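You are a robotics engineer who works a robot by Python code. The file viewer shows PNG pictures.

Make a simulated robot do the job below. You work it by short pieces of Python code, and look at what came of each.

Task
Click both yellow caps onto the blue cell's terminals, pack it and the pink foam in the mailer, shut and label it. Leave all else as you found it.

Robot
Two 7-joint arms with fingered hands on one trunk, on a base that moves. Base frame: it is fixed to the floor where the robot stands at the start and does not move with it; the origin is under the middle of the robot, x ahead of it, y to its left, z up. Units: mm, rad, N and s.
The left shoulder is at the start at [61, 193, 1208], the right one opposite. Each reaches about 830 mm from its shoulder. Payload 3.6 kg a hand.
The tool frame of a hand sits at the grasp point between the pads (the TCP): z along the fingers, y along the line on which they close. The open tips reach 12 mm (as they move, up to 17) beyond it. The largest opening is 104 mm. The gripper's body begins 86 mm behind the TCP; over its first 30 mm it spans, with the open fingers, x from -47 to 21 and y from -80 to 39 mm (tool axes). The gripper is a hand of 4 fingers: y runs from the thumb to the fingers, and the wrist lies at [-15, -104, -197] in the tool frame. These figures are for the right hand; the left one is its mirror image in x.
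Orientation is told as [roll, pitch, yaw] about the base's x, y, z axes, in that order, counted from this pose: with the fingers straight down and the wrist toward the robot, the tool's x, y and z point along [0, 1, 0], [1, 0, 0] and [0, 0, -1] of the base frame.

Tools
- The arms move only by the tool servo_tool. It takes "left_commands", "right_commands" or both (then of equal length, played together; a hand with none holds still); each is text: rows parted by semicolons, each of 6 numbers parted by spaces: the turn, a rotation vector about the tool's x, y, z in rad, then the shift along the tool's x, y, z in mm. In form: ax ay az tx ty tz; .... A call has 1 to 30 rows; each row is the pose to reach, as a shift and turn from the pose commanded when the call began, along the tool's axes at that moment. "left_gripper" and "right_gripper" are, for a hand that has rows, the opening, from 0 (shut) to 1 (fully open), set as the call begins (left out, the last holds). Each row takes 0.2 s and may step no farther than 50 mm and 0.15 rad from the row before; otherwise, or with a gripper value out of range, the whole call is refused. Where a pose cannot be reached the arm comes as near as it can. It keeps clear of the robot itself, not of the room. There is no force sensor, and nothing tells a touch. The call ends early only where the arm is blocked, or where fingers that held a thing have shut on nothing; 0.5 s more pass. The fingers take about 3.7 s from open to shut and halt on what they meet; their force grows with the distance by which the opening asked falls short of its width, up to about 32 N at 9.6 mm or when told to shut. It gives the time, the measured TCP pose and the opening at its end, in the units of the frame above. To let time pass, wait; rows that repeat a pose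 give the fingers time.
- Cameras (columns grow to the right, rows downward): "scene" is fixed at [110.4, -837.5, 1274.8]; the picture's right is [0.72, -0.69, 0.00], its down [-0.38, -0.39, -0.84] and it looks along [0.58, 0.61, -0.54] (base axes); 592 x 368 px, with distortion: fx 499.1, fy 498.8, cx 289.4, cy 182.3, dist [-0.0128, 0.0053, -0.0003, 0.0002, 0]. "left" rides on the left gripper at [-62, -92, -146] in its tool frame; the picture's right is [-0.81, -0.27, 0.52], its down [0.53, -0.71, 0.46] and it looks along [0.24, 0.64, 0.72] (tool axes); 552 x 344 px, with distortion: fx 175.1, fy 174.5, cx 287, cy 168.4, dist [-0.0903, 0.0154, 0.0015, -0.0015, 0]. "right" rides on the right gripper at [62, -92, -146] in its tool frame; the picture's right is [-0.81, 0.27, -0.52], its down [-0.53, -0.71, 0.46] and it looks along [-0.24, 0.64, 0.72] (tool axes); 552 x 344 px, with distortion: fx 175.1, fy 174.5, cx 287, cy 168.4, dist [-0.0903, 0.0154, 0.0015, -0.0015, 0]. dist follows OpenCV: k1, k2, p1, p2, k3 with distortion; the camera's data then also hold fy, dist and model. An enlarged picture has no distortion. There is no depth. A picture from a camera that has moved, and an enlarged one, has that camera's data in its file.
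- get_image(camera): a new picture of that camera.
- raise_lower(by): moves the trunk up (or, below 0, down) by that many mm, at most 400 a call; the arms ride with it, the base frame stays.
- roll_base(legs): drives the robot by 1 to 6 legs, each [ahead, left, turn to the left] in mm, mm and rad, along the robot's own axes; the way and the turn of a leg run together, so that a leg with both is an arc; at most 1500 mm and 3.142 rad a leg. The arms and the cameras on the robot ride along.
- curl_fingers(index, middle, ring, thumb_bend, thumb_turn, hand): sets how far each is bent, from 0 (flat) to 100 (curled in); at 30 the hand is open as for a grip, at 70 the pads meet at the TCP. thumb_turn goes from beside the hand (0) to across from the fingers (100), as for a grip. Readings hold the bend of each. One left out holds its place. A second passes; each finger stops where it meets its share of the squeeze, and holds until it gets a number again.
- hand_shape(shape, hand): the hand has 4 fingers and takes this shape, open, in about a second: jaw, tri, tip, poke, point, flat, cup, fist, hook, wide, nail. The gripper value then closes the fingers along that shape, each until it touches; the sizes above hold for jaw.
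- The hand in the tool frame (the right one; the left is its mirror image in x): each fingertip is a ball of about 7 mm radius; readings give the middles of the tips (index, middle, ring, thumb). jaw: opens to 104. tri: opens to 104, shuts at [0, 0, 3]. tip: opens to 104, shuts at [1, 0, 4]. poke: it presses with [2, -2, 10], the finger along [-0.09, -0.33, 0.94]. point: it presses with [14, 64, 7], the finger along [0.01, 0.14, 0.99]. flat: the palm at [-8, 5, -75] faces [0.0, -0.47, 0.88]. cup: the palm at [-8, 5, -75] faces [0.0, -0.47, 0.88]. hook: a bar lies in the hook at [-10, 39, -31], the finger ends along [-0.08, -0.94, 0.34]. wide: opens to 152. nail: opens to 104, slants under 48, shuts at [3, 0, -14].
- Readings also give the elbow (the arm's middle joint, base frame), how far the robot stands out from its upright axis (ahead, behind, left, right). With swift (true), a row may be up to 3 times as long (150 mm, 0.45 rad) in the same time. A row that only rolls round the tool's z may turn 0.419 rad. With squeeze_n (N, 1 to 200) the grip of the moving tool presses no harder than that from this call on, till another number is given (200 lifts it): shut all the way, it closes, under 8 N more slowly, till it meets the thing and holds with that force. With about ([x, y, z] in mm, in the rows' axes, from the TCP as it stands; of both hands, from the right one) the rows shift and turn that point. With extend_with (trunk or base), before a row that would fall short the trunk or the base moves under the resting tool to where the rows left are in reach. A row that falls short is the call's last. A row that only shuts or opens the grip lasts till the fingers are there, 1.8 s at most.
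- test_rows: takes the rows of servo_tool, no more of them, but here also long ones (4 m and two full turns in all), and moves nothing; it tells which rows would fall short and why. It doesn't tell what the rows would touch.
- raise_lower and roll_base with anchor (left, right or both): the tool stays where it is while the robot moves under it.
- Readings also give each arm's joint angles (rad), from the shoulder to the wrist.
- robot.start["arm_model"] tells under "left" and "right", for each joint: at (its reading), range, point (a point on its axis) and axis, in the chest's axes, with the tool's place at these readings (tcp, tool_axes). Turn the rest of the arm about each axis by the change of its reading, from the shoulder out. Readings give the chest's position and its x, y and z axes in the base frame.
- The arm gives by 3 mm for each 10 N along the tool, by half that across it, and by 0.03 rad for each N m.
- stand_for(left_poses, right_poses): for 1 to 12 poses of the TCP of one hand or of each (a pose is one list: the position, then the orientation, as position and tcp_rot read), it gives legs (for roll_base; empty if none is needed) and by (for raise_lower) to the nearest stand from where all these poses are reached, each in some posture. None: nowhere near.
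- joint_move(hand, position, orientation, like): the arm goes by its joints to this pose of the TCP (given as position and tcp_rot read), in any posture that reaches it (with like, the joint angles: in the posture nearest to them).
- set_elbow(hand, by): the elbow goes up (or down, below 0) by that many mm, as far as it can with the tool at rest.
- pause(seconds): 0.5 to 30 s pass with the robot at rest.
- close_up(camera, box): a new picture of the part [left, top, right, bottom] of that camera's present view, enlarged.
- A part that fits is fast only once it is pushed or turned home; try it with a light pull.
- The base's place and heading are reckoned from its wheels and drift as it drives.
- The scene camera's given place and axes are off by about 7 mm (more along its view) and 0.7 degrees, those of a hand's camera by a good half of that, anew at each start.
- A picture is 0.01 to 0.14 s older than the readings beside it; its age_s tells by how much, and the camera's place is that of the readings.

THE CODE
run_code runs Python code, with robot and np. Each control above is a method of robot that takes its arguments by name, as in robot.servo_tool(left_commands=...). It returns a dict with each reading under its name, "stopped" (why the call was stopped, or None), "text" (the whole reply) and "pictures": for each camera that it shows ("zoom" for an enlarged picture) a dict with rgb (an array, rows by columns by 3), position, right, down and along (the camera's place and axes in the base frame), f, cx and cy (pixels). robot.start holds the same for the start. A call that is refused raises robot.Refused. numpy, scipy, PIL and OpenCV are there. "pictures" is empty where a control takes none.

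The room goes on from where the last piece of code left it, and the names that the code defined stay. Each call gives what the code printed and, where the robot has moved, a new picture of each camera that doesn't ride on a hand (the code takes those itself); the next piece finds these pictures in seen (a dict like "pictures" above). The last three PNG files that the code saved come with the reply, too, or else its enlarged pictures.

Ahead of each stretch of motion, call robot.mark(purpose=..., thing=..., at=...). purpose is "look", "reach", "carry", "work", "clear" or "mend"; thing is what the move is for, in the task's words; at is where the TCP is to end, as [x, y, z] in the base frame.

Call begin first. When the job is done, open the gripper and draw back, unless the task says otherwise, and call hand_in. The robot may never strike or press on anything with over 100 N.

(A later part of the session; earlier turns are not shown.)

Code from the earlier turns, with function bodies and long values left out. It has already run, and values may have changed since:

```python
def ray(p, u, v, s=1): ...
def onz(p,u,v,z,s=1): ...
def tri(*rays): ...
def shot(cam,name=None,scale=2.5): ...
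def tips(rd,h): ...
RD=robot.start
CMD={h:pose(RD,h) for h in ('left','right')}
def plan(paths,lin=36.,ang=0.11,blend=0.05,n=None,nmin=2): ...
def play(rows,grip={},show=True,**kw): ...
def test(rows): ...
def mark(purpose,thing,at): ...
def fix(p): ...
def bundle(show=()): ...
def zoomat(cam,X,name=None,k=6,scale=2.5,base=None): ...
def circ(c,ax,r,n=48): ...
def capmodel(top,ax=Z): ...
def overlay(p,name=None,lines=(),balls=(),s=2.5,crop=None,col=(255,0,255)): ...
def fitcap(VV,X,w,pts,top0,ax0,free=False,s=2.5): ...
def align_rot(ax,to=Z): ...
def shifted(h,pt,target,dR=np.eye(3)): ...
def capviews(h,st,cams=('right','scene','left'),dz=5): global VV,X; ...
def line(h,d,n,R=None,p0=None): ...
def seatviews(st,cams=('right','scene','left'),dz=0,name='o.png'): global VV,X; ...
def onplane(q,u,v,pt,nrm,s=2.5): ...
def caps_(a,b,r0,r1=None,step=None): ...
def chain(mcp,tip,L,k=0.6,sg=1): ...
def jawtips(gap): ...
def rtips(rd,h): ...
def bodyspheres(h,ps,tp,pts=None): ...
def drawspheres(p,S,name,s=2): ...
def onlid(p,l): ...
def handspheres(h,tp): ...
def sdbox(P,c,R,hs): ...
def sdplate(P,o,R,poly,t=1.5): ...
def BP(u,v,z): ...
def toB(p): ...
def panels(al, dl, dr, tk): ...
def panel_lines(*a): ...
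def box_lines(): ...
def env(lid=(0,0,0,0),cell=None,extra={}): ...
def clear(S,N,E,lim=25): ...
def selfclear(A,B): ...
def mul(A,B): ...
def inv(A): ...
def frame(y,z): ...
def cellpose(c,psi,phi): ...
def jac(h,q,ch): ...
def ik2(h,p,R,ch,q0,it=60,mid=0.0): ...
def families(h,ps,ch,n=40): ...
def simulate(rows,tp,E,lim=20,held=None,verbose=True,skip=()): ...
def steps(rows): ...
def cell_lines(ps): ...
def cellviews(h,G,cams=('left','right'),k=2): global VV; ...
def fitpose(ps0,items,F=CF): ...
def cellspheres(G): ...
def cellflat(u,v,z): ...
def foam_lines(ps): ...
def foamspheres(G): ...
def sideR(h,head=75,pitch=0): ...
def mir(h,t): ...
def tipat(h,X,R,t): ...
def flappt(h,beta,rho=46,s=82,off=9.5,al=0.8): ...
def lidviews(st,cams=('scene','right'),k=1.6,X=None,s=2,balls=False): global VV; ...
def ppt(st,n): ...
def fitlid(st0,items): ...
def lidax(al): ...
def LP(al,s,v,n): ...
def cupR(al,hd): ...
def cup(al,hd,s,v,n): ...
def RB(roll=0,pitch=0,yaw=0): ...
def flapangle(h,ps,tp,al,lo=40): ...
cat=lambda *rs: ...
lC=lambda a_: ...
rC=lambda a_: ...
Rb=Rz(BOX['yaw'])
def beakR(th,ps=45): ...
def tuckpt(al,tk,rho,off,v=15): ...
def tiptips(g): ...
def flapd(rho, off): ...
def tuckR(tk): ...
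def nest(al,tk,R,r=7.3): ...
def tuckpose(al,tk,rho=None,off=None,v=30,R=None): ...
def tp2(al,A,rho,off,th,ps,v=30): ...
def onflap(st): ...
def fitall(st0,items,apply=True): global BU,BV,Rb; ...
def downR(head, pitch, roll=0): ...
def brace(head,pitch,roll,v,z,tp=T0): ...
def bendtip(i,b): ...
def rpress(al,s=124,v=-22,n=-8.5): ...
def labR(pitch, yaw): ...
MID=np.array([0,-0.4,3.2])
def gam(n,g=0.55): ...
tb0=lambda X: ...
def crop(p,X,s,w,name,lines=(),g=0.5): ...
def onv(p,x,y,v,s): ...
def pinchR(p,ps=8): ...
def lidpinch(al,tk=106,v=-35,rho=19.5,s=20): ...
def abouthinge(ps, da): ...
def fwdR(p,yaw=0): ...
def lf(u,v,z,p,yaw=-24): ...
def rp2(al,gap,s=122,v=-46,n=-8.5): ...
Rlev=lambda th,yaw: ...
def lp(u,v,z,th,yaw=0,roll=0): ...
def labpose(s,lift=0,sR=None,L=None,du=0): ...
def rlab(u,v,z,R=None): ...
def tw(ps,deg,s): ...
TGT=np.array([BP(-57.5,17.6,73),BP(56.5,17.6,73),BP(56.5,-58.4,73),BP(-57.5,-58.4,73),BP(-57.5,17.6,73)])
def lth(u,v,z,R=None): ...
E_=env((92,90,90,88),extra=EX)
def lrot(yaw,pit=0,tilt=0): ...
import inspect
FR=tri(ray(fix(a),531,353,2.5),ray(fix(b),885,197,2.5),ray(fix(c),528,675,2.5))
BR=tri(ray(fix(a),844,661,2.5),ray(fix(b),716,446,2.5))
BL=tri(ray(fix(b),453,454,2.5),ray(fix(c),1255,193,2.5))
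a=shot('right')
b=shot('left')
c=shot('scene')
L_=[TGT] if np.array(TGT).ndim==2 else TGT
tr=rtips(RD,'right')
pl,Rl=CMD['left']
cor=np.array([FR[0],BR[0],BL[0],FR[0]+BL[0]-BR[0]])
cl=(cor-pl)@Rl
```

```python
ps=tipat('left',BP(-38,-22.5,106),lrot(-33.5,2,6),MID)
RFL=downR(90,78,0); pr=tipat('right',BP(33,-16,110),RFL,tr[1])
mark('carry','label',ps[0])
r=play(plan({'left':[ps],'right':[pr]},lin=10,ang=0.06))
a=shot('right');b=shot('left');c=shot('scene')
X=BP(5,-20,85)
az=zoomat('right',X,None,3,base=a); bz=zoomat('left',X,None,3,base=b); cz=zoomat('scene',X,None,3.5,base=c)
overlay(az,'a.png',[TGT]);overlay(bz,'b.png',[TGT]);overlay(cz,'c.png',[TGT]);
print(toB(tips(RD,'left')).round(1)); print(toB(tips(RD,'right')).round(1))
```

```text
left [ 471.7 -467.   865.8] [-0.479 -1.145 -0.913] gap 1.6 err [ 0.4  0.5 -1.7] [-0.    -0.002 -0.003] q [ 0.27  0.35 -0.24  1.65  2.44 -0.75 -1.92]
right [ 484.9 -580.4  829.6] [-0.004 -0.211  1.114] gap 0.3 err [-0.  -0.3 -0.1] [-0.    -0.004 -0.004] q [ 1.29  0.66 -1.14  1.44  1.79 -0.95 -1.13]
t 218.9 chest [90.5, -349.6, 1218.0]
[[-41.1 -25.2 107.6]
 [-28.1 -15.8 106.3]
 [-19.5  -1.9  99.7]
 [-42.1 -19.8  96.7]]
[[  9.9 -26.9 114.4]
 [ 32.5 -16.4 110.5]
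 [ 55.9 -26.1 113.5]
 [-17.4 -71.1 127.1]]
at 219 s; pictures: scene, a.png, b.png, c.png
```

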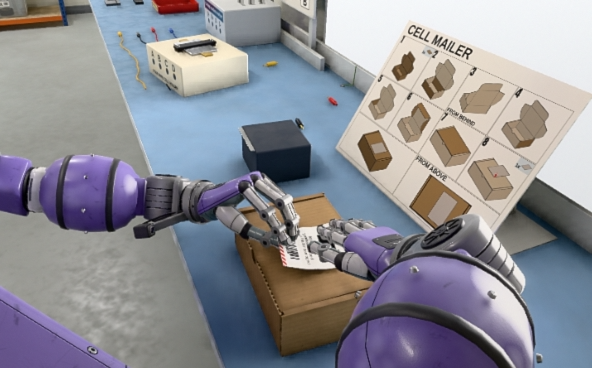

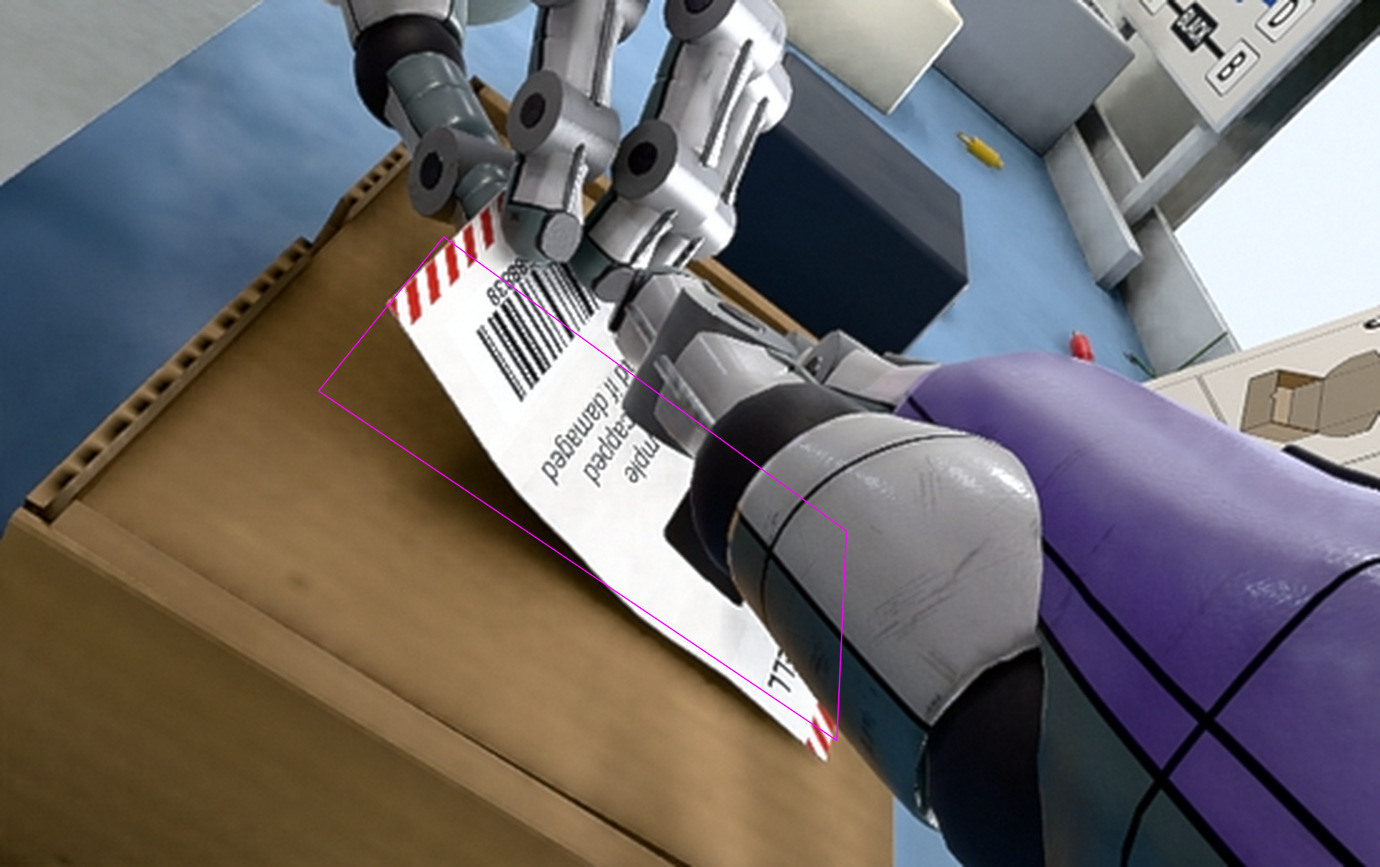

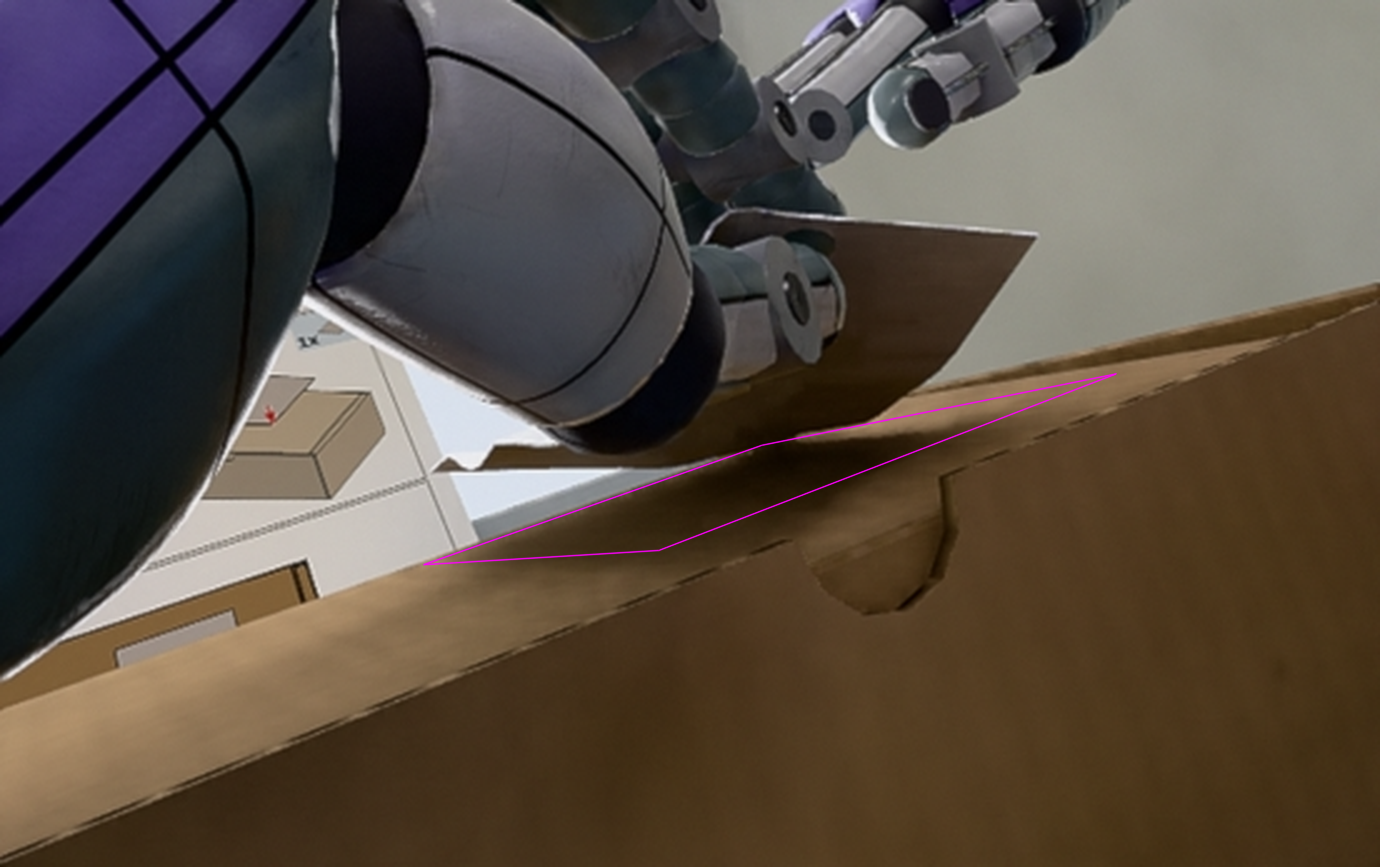

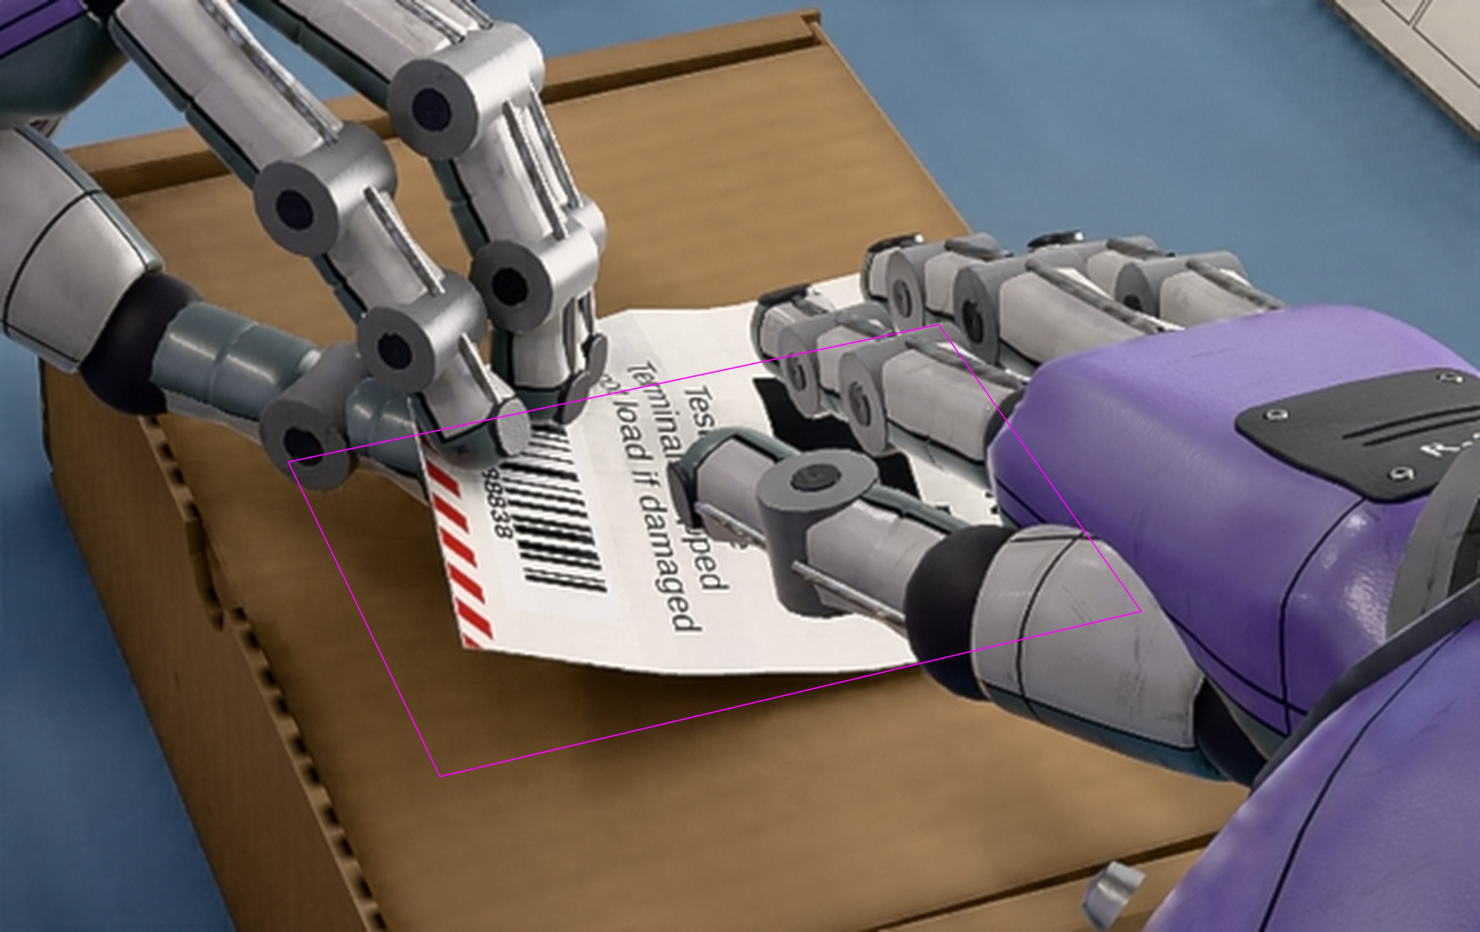

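```python
A_,B_,C_=fix(az),fix(bz),fix(cz)
FR=tri(ray(A_,386,304,2.5),ray(B_,1037,235,2.5),ray(C_,465,649,2.5)); print('FR',toB(FR[0]).round(1),FR[1])
zl=BP(0,0,0)[2]
for px in [(826,763),(730,683),(630,610),(518,497)]:
    print(px,toB(onz(A_,*px,zl+72.5,2.5)).round(1))
k=tri(ray(A_,518,497,2.5),ray(C_,665,673,2.5)); print(toB(k[0]).round(1),k[1])
o,d=ray(B_,431,471,2.5); BRp=onz(A_,826,763,zl+72.5,2.5)
ts=np.linspace(150,300,1501); P=o+ts[:,None]*d; e=np.abs(np.linalg.norm(P-BRp,axis=1)-76)
for i in np.where((e[1:-1]<e[:-2])&(e[1:-1]<e[2:]))[0]: print('BL',toB(P[i+1]).round(1),e[i+1])
# front edge direction from two planes
def pln(p,p1,p2): return np.cross(ray(p,*p1,2.5)[1],ray(p,*p2,2.5)[1])
n1=pln(A_,(386,304),(500,195)); n2=pln(B_,(1037,235),(745,208)); n3=pln(C_,(465,649),(413,400))
N=np.array([n/np.linalg.norm(n) for n in (n1,n2,n3)]); u_,s_,vt=np.linalg.svd(N); print((Rb.T@vt[2]).round(3),s_)
```

```text
FR [-54.2 -57.1  94.8] [1.8, 0.9, 1.0]
(826, 763) [ 54.7 -65.9  72.5]
(730, 683) [ 31.5 -61.7  72.5]
(630, 610) [  8.3 -60.1  72.5]
(518, 497) [-18.9 -50.1  72.5]
[-18.  -46.8  70.9] [0.7, 0.7]
BL [73.1  8.6 88.7] 2.427060286317328
[-0.127 -0.941 -0.315] [1.435 0.97  0.002]
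at 219 s; pictures: none, as the robot has not moved
```

```python
ps=tipat('left',BP(-38,-22,106),lrot(-28.5,2,6),MID)
pr=tipat('right',BP(29,-16,99),RFL,tr[1])
rows=plan({'left':[ps],'right':[pr]},lin=10,ang=0.05,n=3)
simulate(rows,{},E_,15); r=test(rows)
if 'every row' in r['text']:
    mark('carry','label',ps[0]); r=play(rows)
def look3(X=None,k=3,lines=None):
    global a,b,c,az,bz,cz,A_,B_,C_
    X=BP(5,-20,80) if X is None else X
    a=shot('right');b=shot('left');c=shot('scene')
    az=zoomat('right',X,None,k,base=a); bz=zoomat('left',X,None,k,base=b); cz=zoomat('scene',X,None,3.5,base=c)
    L=[TGT] if lines is None else lines
    overlay(az,'a.png',L);overlay(bz,'b.png',L);overlay(cz,'c.png',L); A_,B_,C_=fix(az),fix(bz),fix(cz)
    print(toB(tips(RD,'left')).round(1).tolist()); print(toB(tips(RD,'right')).round(1).tolist()); print(RD['right_bend'],RD['left_bend'])
look3()
```

```text
rows 3 ik 0.0 self (22.0, 'middleD', 'indexD', 2) {'left': array([ 0.21,  0.26, -0.17,  1.71,  2.34, -0.71, -1.89]), 'right': array([ 1.25,  0.65, -1.12,  1.43,  1.77, -0.95, -1.14])}
[(13.3, 'l:lid/thumbP', 0), (14.2, 'l:front/thumbP', 2), (14.3, 'l:lid/thumbD', 0)]
every row is in reach
left fingertips at the last pose, as now bent (base frame): [[468.0, -472.0, 869.0], [483.0, -468.0, 868.0], [496.0, -458.0, 862.0], [469.0, -466.0, 858.0]]
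right fingertips at the last pose, as now bent (base frame): [[509.0, -493.0, 863.0], [534.0, -494.0, 859.0], [550.0, -513.0, 862.0], [465.0, -521.0, 876.0]]
left [ 471.1 -467.4  867. ] [-0.464 -1.134 -0.838] gap 1.3 err [-0.2 -0.3 -0.6] [ 0.004  0.004 -0.001] q [ 0.22  0.31 -0.22  1.71  2.42 -0.67 -1.95]
right [ 481.2 -579.3  818. ] [-0.004 -0.213  1.114] gap 0.3 err [-0.1 -1.  -0.7] [ 0.001 -0.005 -0.004] q [ 1.26  0.66 -1.14  1.44  1.79 -0.94 -1.14]
t 219.9 chest [90.4, -349.7, 1218.0]
[[-41.0, -25.9, 108.7], [-28.9, -15.4, 107.4], [-20.8, -1.9, 101.9], [-42.5, -20.5, 98.0]]
[[6.1, -27.6, 103.0], [28.7, -17.1, 99.1], [52.1, -26.8, 102.1], [-21.2, -71.9, 115.6]]
[0.0, 0.0, 0.0, 71.0, 0.0] [71.0, 71.0, 72.0, 68.0, 100.0]
at 220 s; pictures: scene, a.png, b.png, c.png
```

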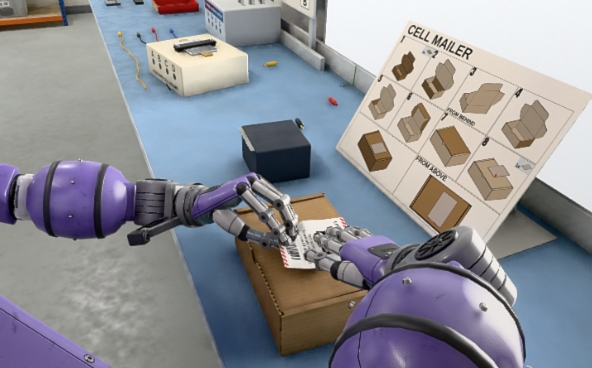

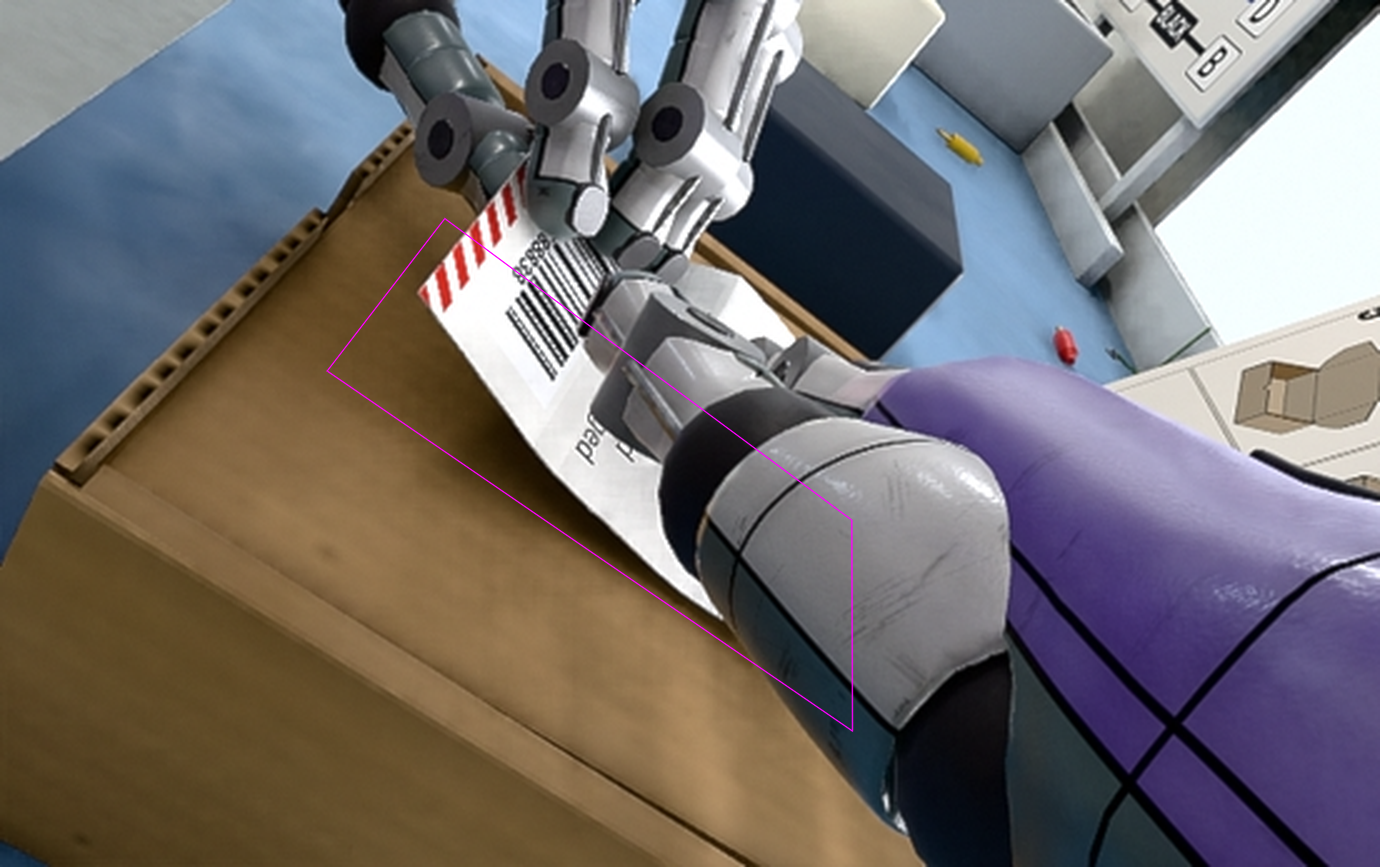

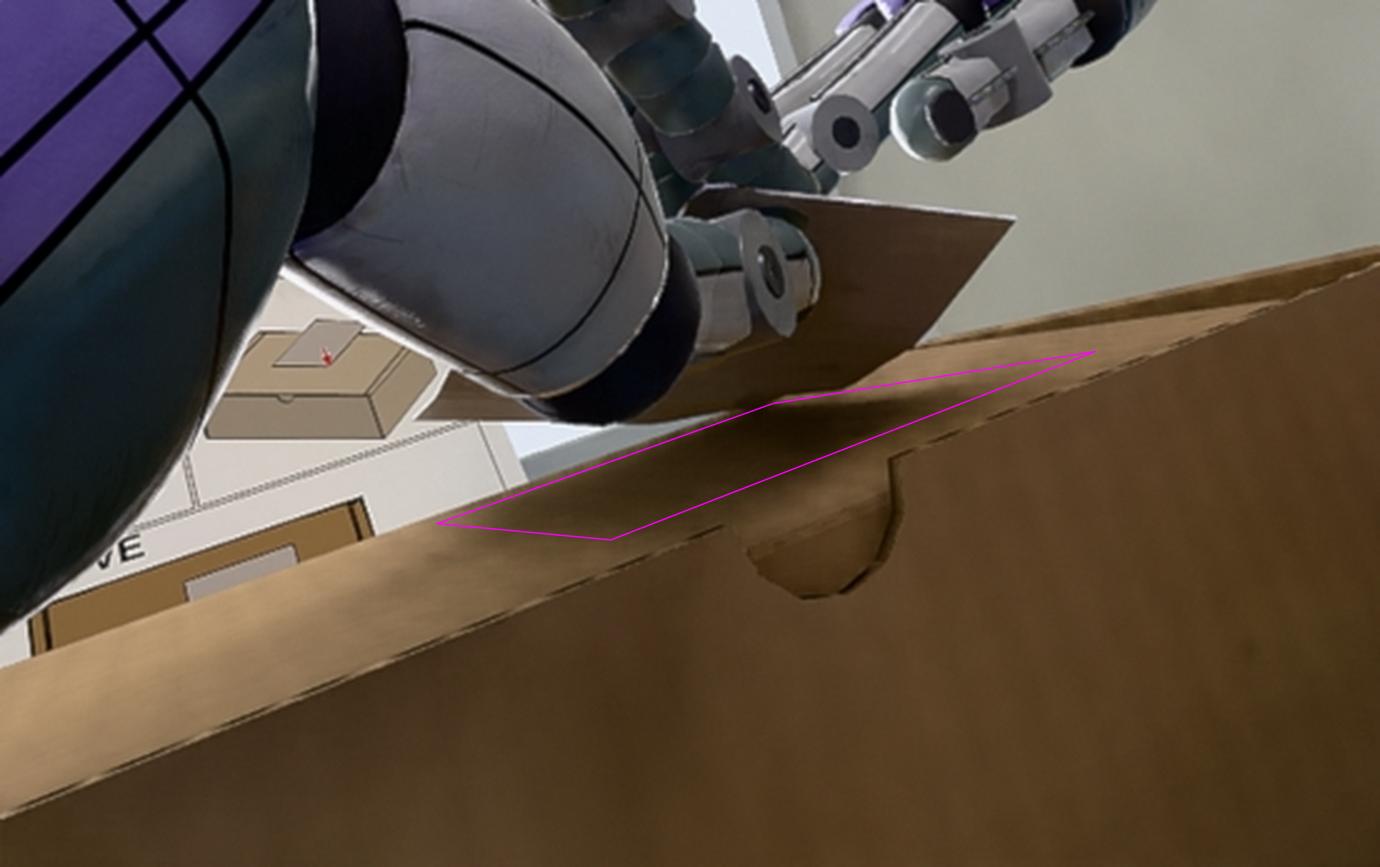

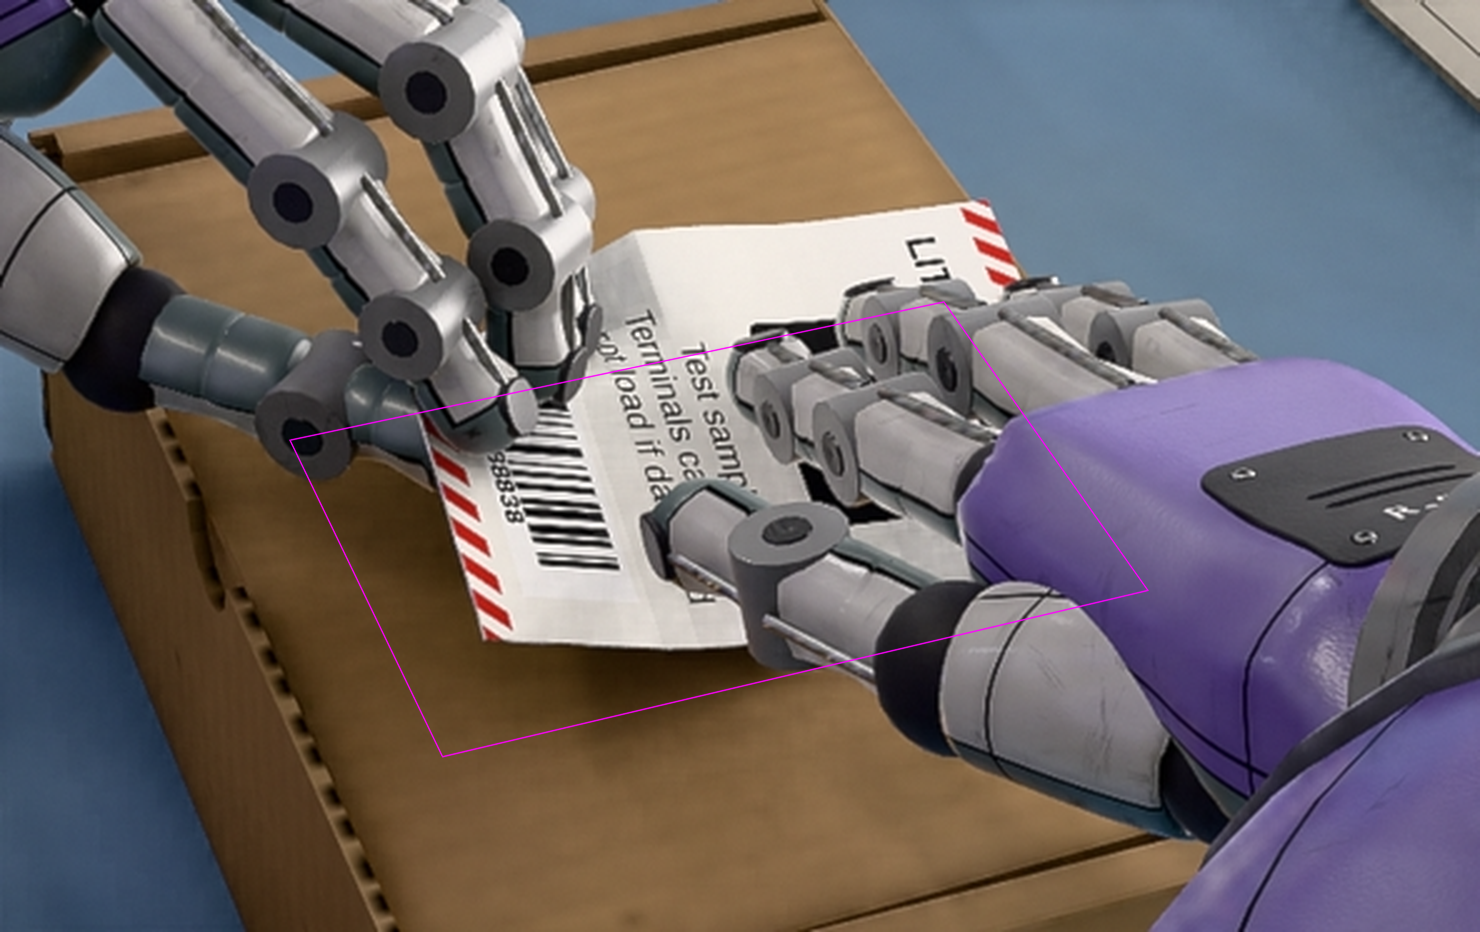

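```python
FR=tri(ray(A_,417,294,2.5),ray(B_,1016,219,2.5),ray(C_,484,640,2.5)); print('FR',toB(FR[0]).round(1),FR[1])
BL=tri(ray(B_,413,419,2.5),ray(C_,987,199,2.5)); print('BL',toB(BL[0]).round(1),BL[1], np.linalg.norm(BL[0]-FR[0]))
for px in [(720,622),(650,571),(553,474)]:
    print(px,toB(onz(A_,*px,zl+72.5,2.5)).round(1))
```

```text
FR [-51.5 -58.1  93.8] [0.5, 0.4, 0.5]
BL [62.6 16.8 93.2] [0.1, 0.1] 136.514761106629
(720, 622) [ 24.8 -52.5  72.5]
(650, 571) [  8.4 -51.7  72.5]
(553, 474) [-15.1 -43.1  72.5]
at 220 s; pictures: none, as the robot has not moved
```

```python
ps=tipat('left',BP(-41.5,-22,105),lrot(-28.5,2,6),MID)
rr=[tipat('right',BP(27,-15,z),RFL,tr[1]) for z in (98,95,90,84,79,75,72,71,71)]
pm=((CMD['left'][0]*0.4+ps[0]*0.6),ps[1])
rows={'left':[pm]+[ps]*8,'right':rr}
r=test(rows)
if 'every row' in r['text']:
    mark('work','label',rr[-1][0]); r=play(rows)
look3()
```

```text
every row is in reach
left fingertips at the last pose, as now bent (base frame): [[465.0, -470.0, 868.0], [480.0, -466.0, 867.0], [494.0, -457.0, 861.0], [466.0, -464.0, 857.0]]
right fingertips at the last pose, as now bent (base frame): [[508.0, -491.0, 835.0], [532.0, -492.0, 831.0], [549.0, -511.0, 834.0], [463.0, -519.0, 848.0]]
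left [ 467.4 -465.   863.6] [-0.469 -1.136 -0.834] gap 1.0 err [-0.8  0.5 -3. ] [ 0.001  0.004 -0.002] q [ 0.2   0.3  -0.22  1.71  2.42 -0.68 -1.95]
right [ 480.8 -575.6  795.4] [-0.003 -0.241  1.117] gap 0.3 err [0.8 0.9 4.7] [ 0.027 -0.016 -0.001] q [ 1.21  0.62 -1.12  1.37  1.82 -0.92 -1.24]
t 222.2 chest [90.1, -349.4, 1218.1]
[[-45.4, -25.4, 105.3], [-33.8, -14.4, 102.8], [-25.2, -1.4, 98.4], [-46.9, -20.0, 94.6]]
[[4.5, -24.8, 83.6], [27.2, -15.3, 81.6], [49.3, -24.6, 82.6], [-23.3, -70.5, 94.3]]
[0.0, 0.0, 0.0, 71.0, 0.0] [71.0, 72.0, 72.0, 67.0, 100.0]
at 222 s; pictures: scene, a.png, b.png, c.png
```

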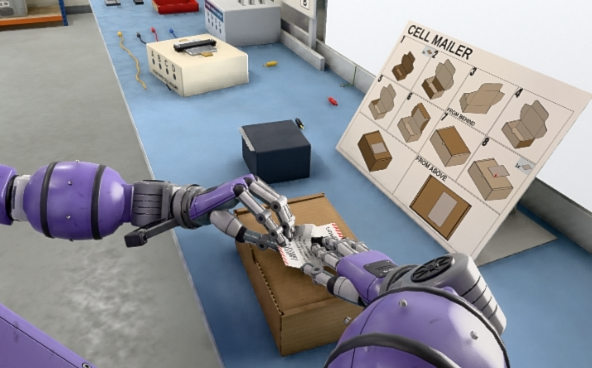

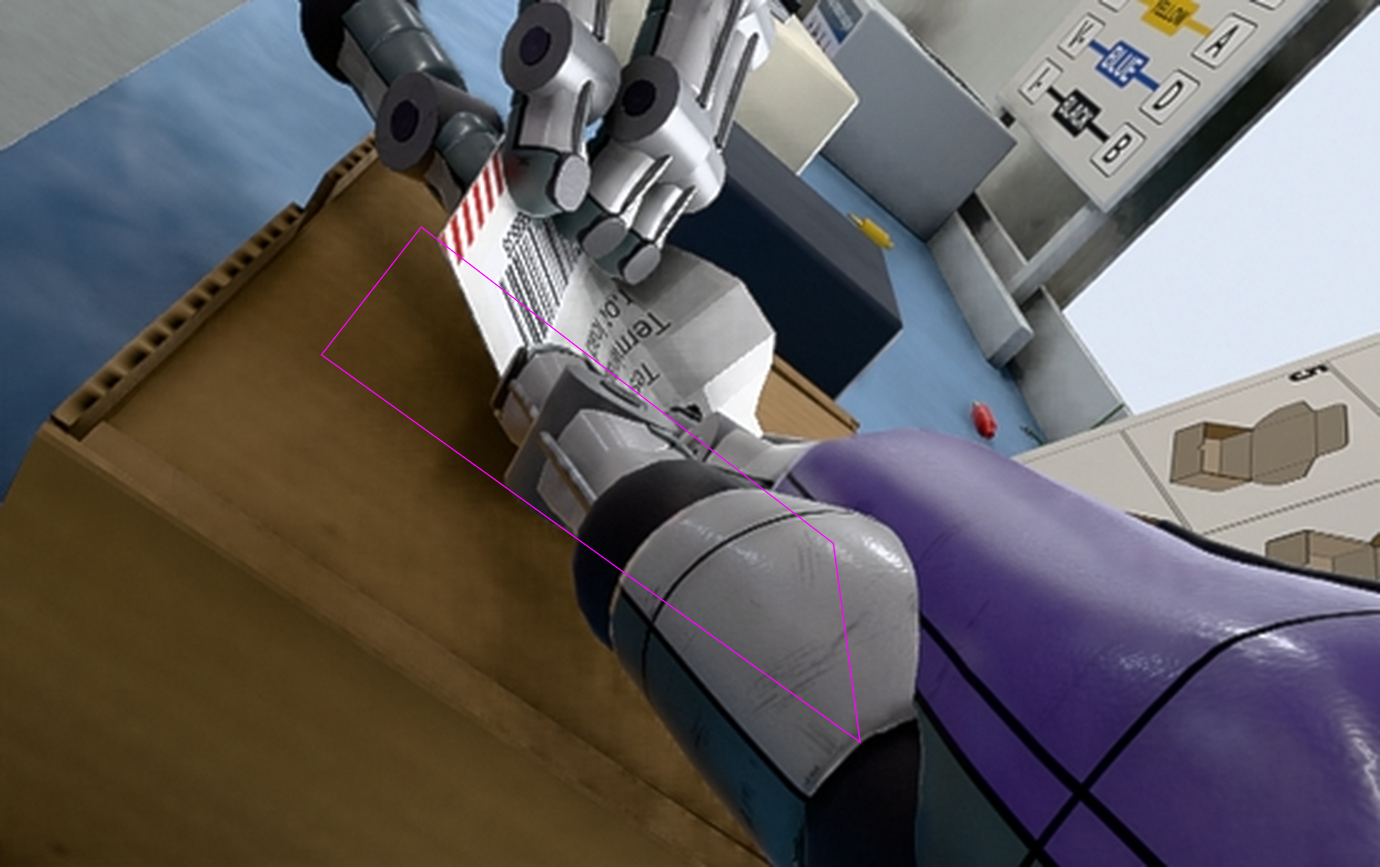

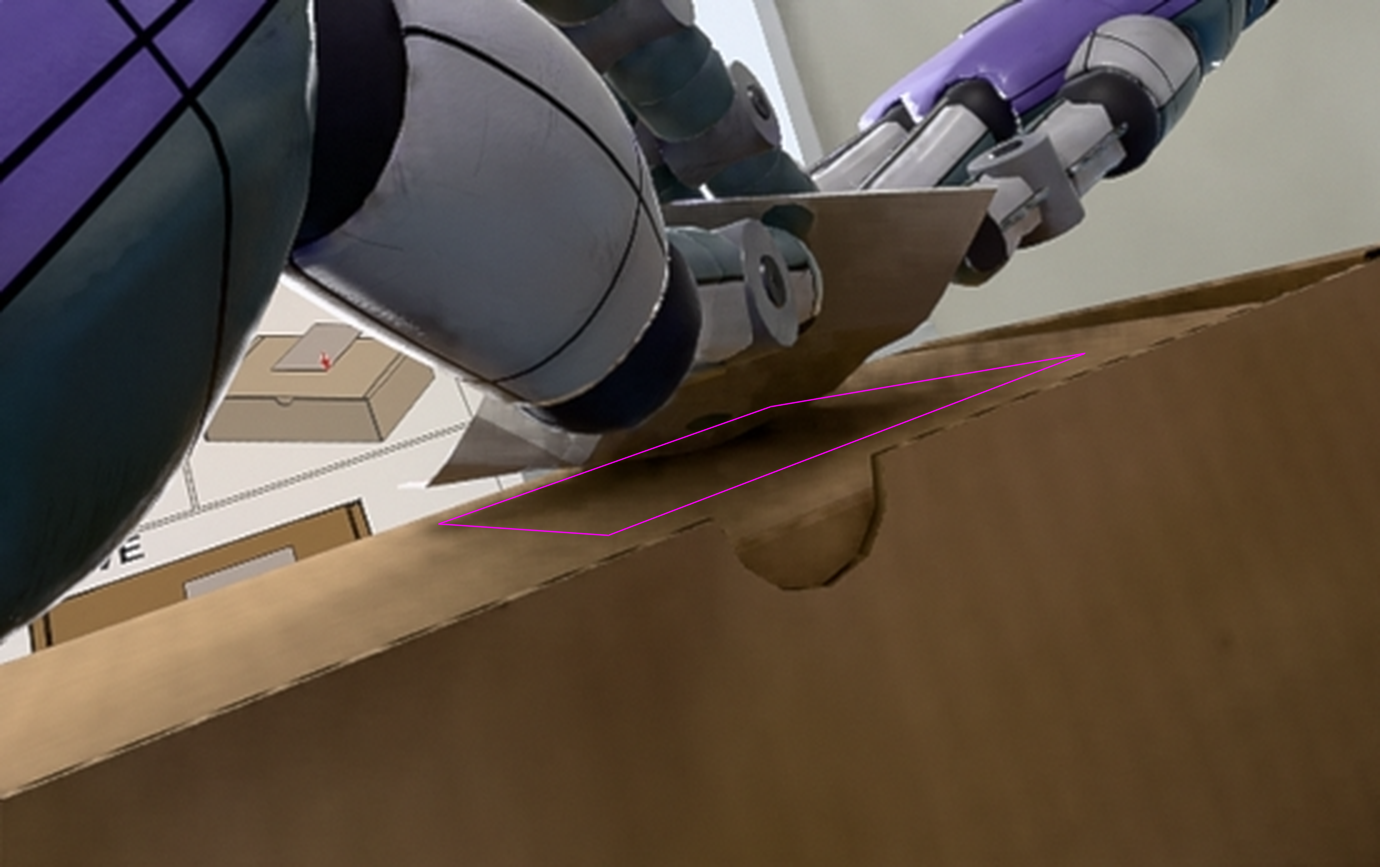

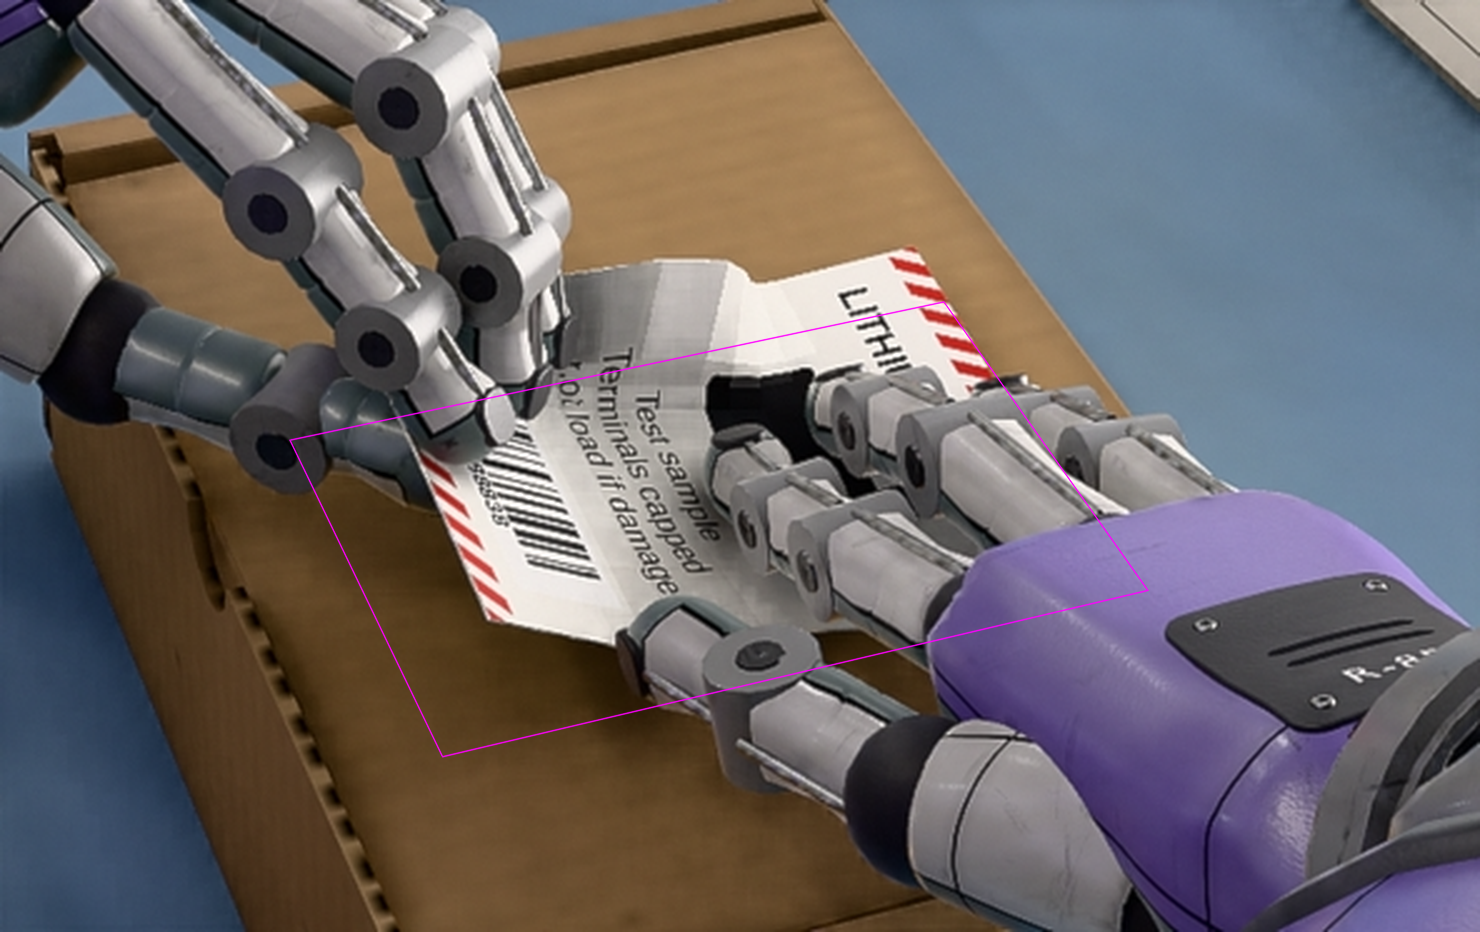

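```python
FR=tri(ray(A_,440,235,2.5),ray(B_,997,188,2.5),ray(C_,488,620,2.5)); print('FR',toB(FR[0]).round(1),FR[1])
BL=tri(ray(B_,398,489,2.5),ray(C_,913,246,2.5)); print('BL',toB(BL[0]).round(1),BL[1], np.linalg.norm(BL[0]-FR[0]))
print(toB(onz(C_,992,378,zl+75,2.5)).round(1), toB(onz(C_,835,631,zl+74,2.5)).round(1))
print(MID)
pl,Rl=CMD['left']; print((Rb.T@Rl).round(2))
```

```text
FR [-51.5 -59.   99.4] [0.9, 0.9, 1.1]
BL [53.1 23.9 81.4] [0.4, 0.4] 134.72880167209976
[54.4 -5.9 75. ] [  6.9 -52.8  74. ]
[ 0.  -0.4  3.2]
[[ 0.71  0.39  0.59]
 [ 0.68 -0.16 -0.72]
 [-0.19  0.91 -0.37]]
at 222 s; pictures: none, as the robot has not moved
```

```python
ps=tipat('left',BP(-41.5,-21,107),lrot(-28.5,2,8),MID)
rows={'left':[ps,ps,ps]}
simulate(rows,{'left':jawtips(20)},E_,15)
mark('clear','label',ps[0]); r=play(rows,grip={'left':20/152})
print(r['text'])
look3()
```

```text
rows 3 ik 0.0 self (37.3, 'thumbD', 'thumbD', 0) {'left': array([ 0.19,  0.28, -0.18,  1.74,  2.33, -0.67, -1.85])}
[(10.2, 'l:front/thumbP', 0), (10.8, 'l:lid/thumbP', 0), (11.2, 'l:front/thumbD', 0), (11.6, 'l:tuck/thumbP', 0), (11.8, 'l:lid/thumbD', 0), (12.6, 'l:tuck/thumbD', 0)]
left [ 468.6 -465.6  867.7] [-0.49  -1.11  -0.812] gap 20.7 err [-0.1 -0.9 -0.9] [-0.001 -0.003  0.001] q [ 0.2   0.33 -0.23  1.74  2.42 -0.64 -1.91]
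right [ 480.  -575.7  793.2] [-0.004 -0.234  1.119] gap 0.3 err [0.  0.8 2.5] [ 0.02  -0.014  0.001] q [ 1.21  0.62 -1.12  1.37  1.81 -0.92 -1.23]
t 223.3 chest [90.1, -349.7, 1218.1]
clock: 223.3
left_position: [468.6, -465.6, 867.7]
left_tcp_rot: [-0.49, -1.11, -0.812]
left_finger_gap: 20.7
left_shape: wide
left_bend: [64.0, 64.0, 66.0, 58.0, 100.0]
left_fingertips: [[-4.9, 16.2, 2.7], [11.4, 15.5, 3.6], [26.5, 13.6, 0.2], [1.6, -22.2, 2.9]]
left_joint angles: [0.202, 0.326, -0.227, 1.742, 2.416, -0.637, -1.911]
left_elbow: [184.6, -76.0, 913.4]
right_position: [480.0, -575.7, 793.2]
right_tcp_rot: [-0.004, -0.234, 1.119]
right_finger_gap: 0.3
right_shape: flat
right_bend: [0.0, 0.0, 0.0, 71.0, 0.0]
right_fingertips: [[11.8, 99.3, -26.7], [-9.9, 106.7, -21.3], [-33.0, 97.3, -24.6], [39.5, 55.5, -47.1]]
right_joint angles: [1.211, 0.623, -1.124, 1.37, 1.808, -0.918, -1.232]
right_elbow: [153.9, -761.7, 1031.6]
left joints allow a turn about the tool's z of: [5.411, -1.571]
trunk travel left (down, up): [-440.0, 96.0]
robot x, y, heading: [53.1, -332.2, -0.409]
stands out: [545.0, 260.0, 352.0, 431.0]
chest position: [90.1, -349.7, 1218.1]
chest axes: [[0.8364, -0.361, -0.4124], [0.3963, 0.9181, 0.0001], [0.3786, -0.1636, 0.911]]
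[[-38.0, -27.4, 122.2], [-26.3, -16.9, 117.8], [-18.4, -3.9, 114.3], [-49.3, -17.2, 86.3]]
[[3.6, -23.2, 82.2], [25.3, -14.8, 78.7], [48.4, -24.6, 79.8], [-24.1, -70.6, 91.7]]
[0.0, 0.0, 0.0, 71.0, 0.0] [64.0, 64.0, 66.0, 58.0, 100.0]
at 223 s; pictures: scene, a.png, b.png, c.png
```

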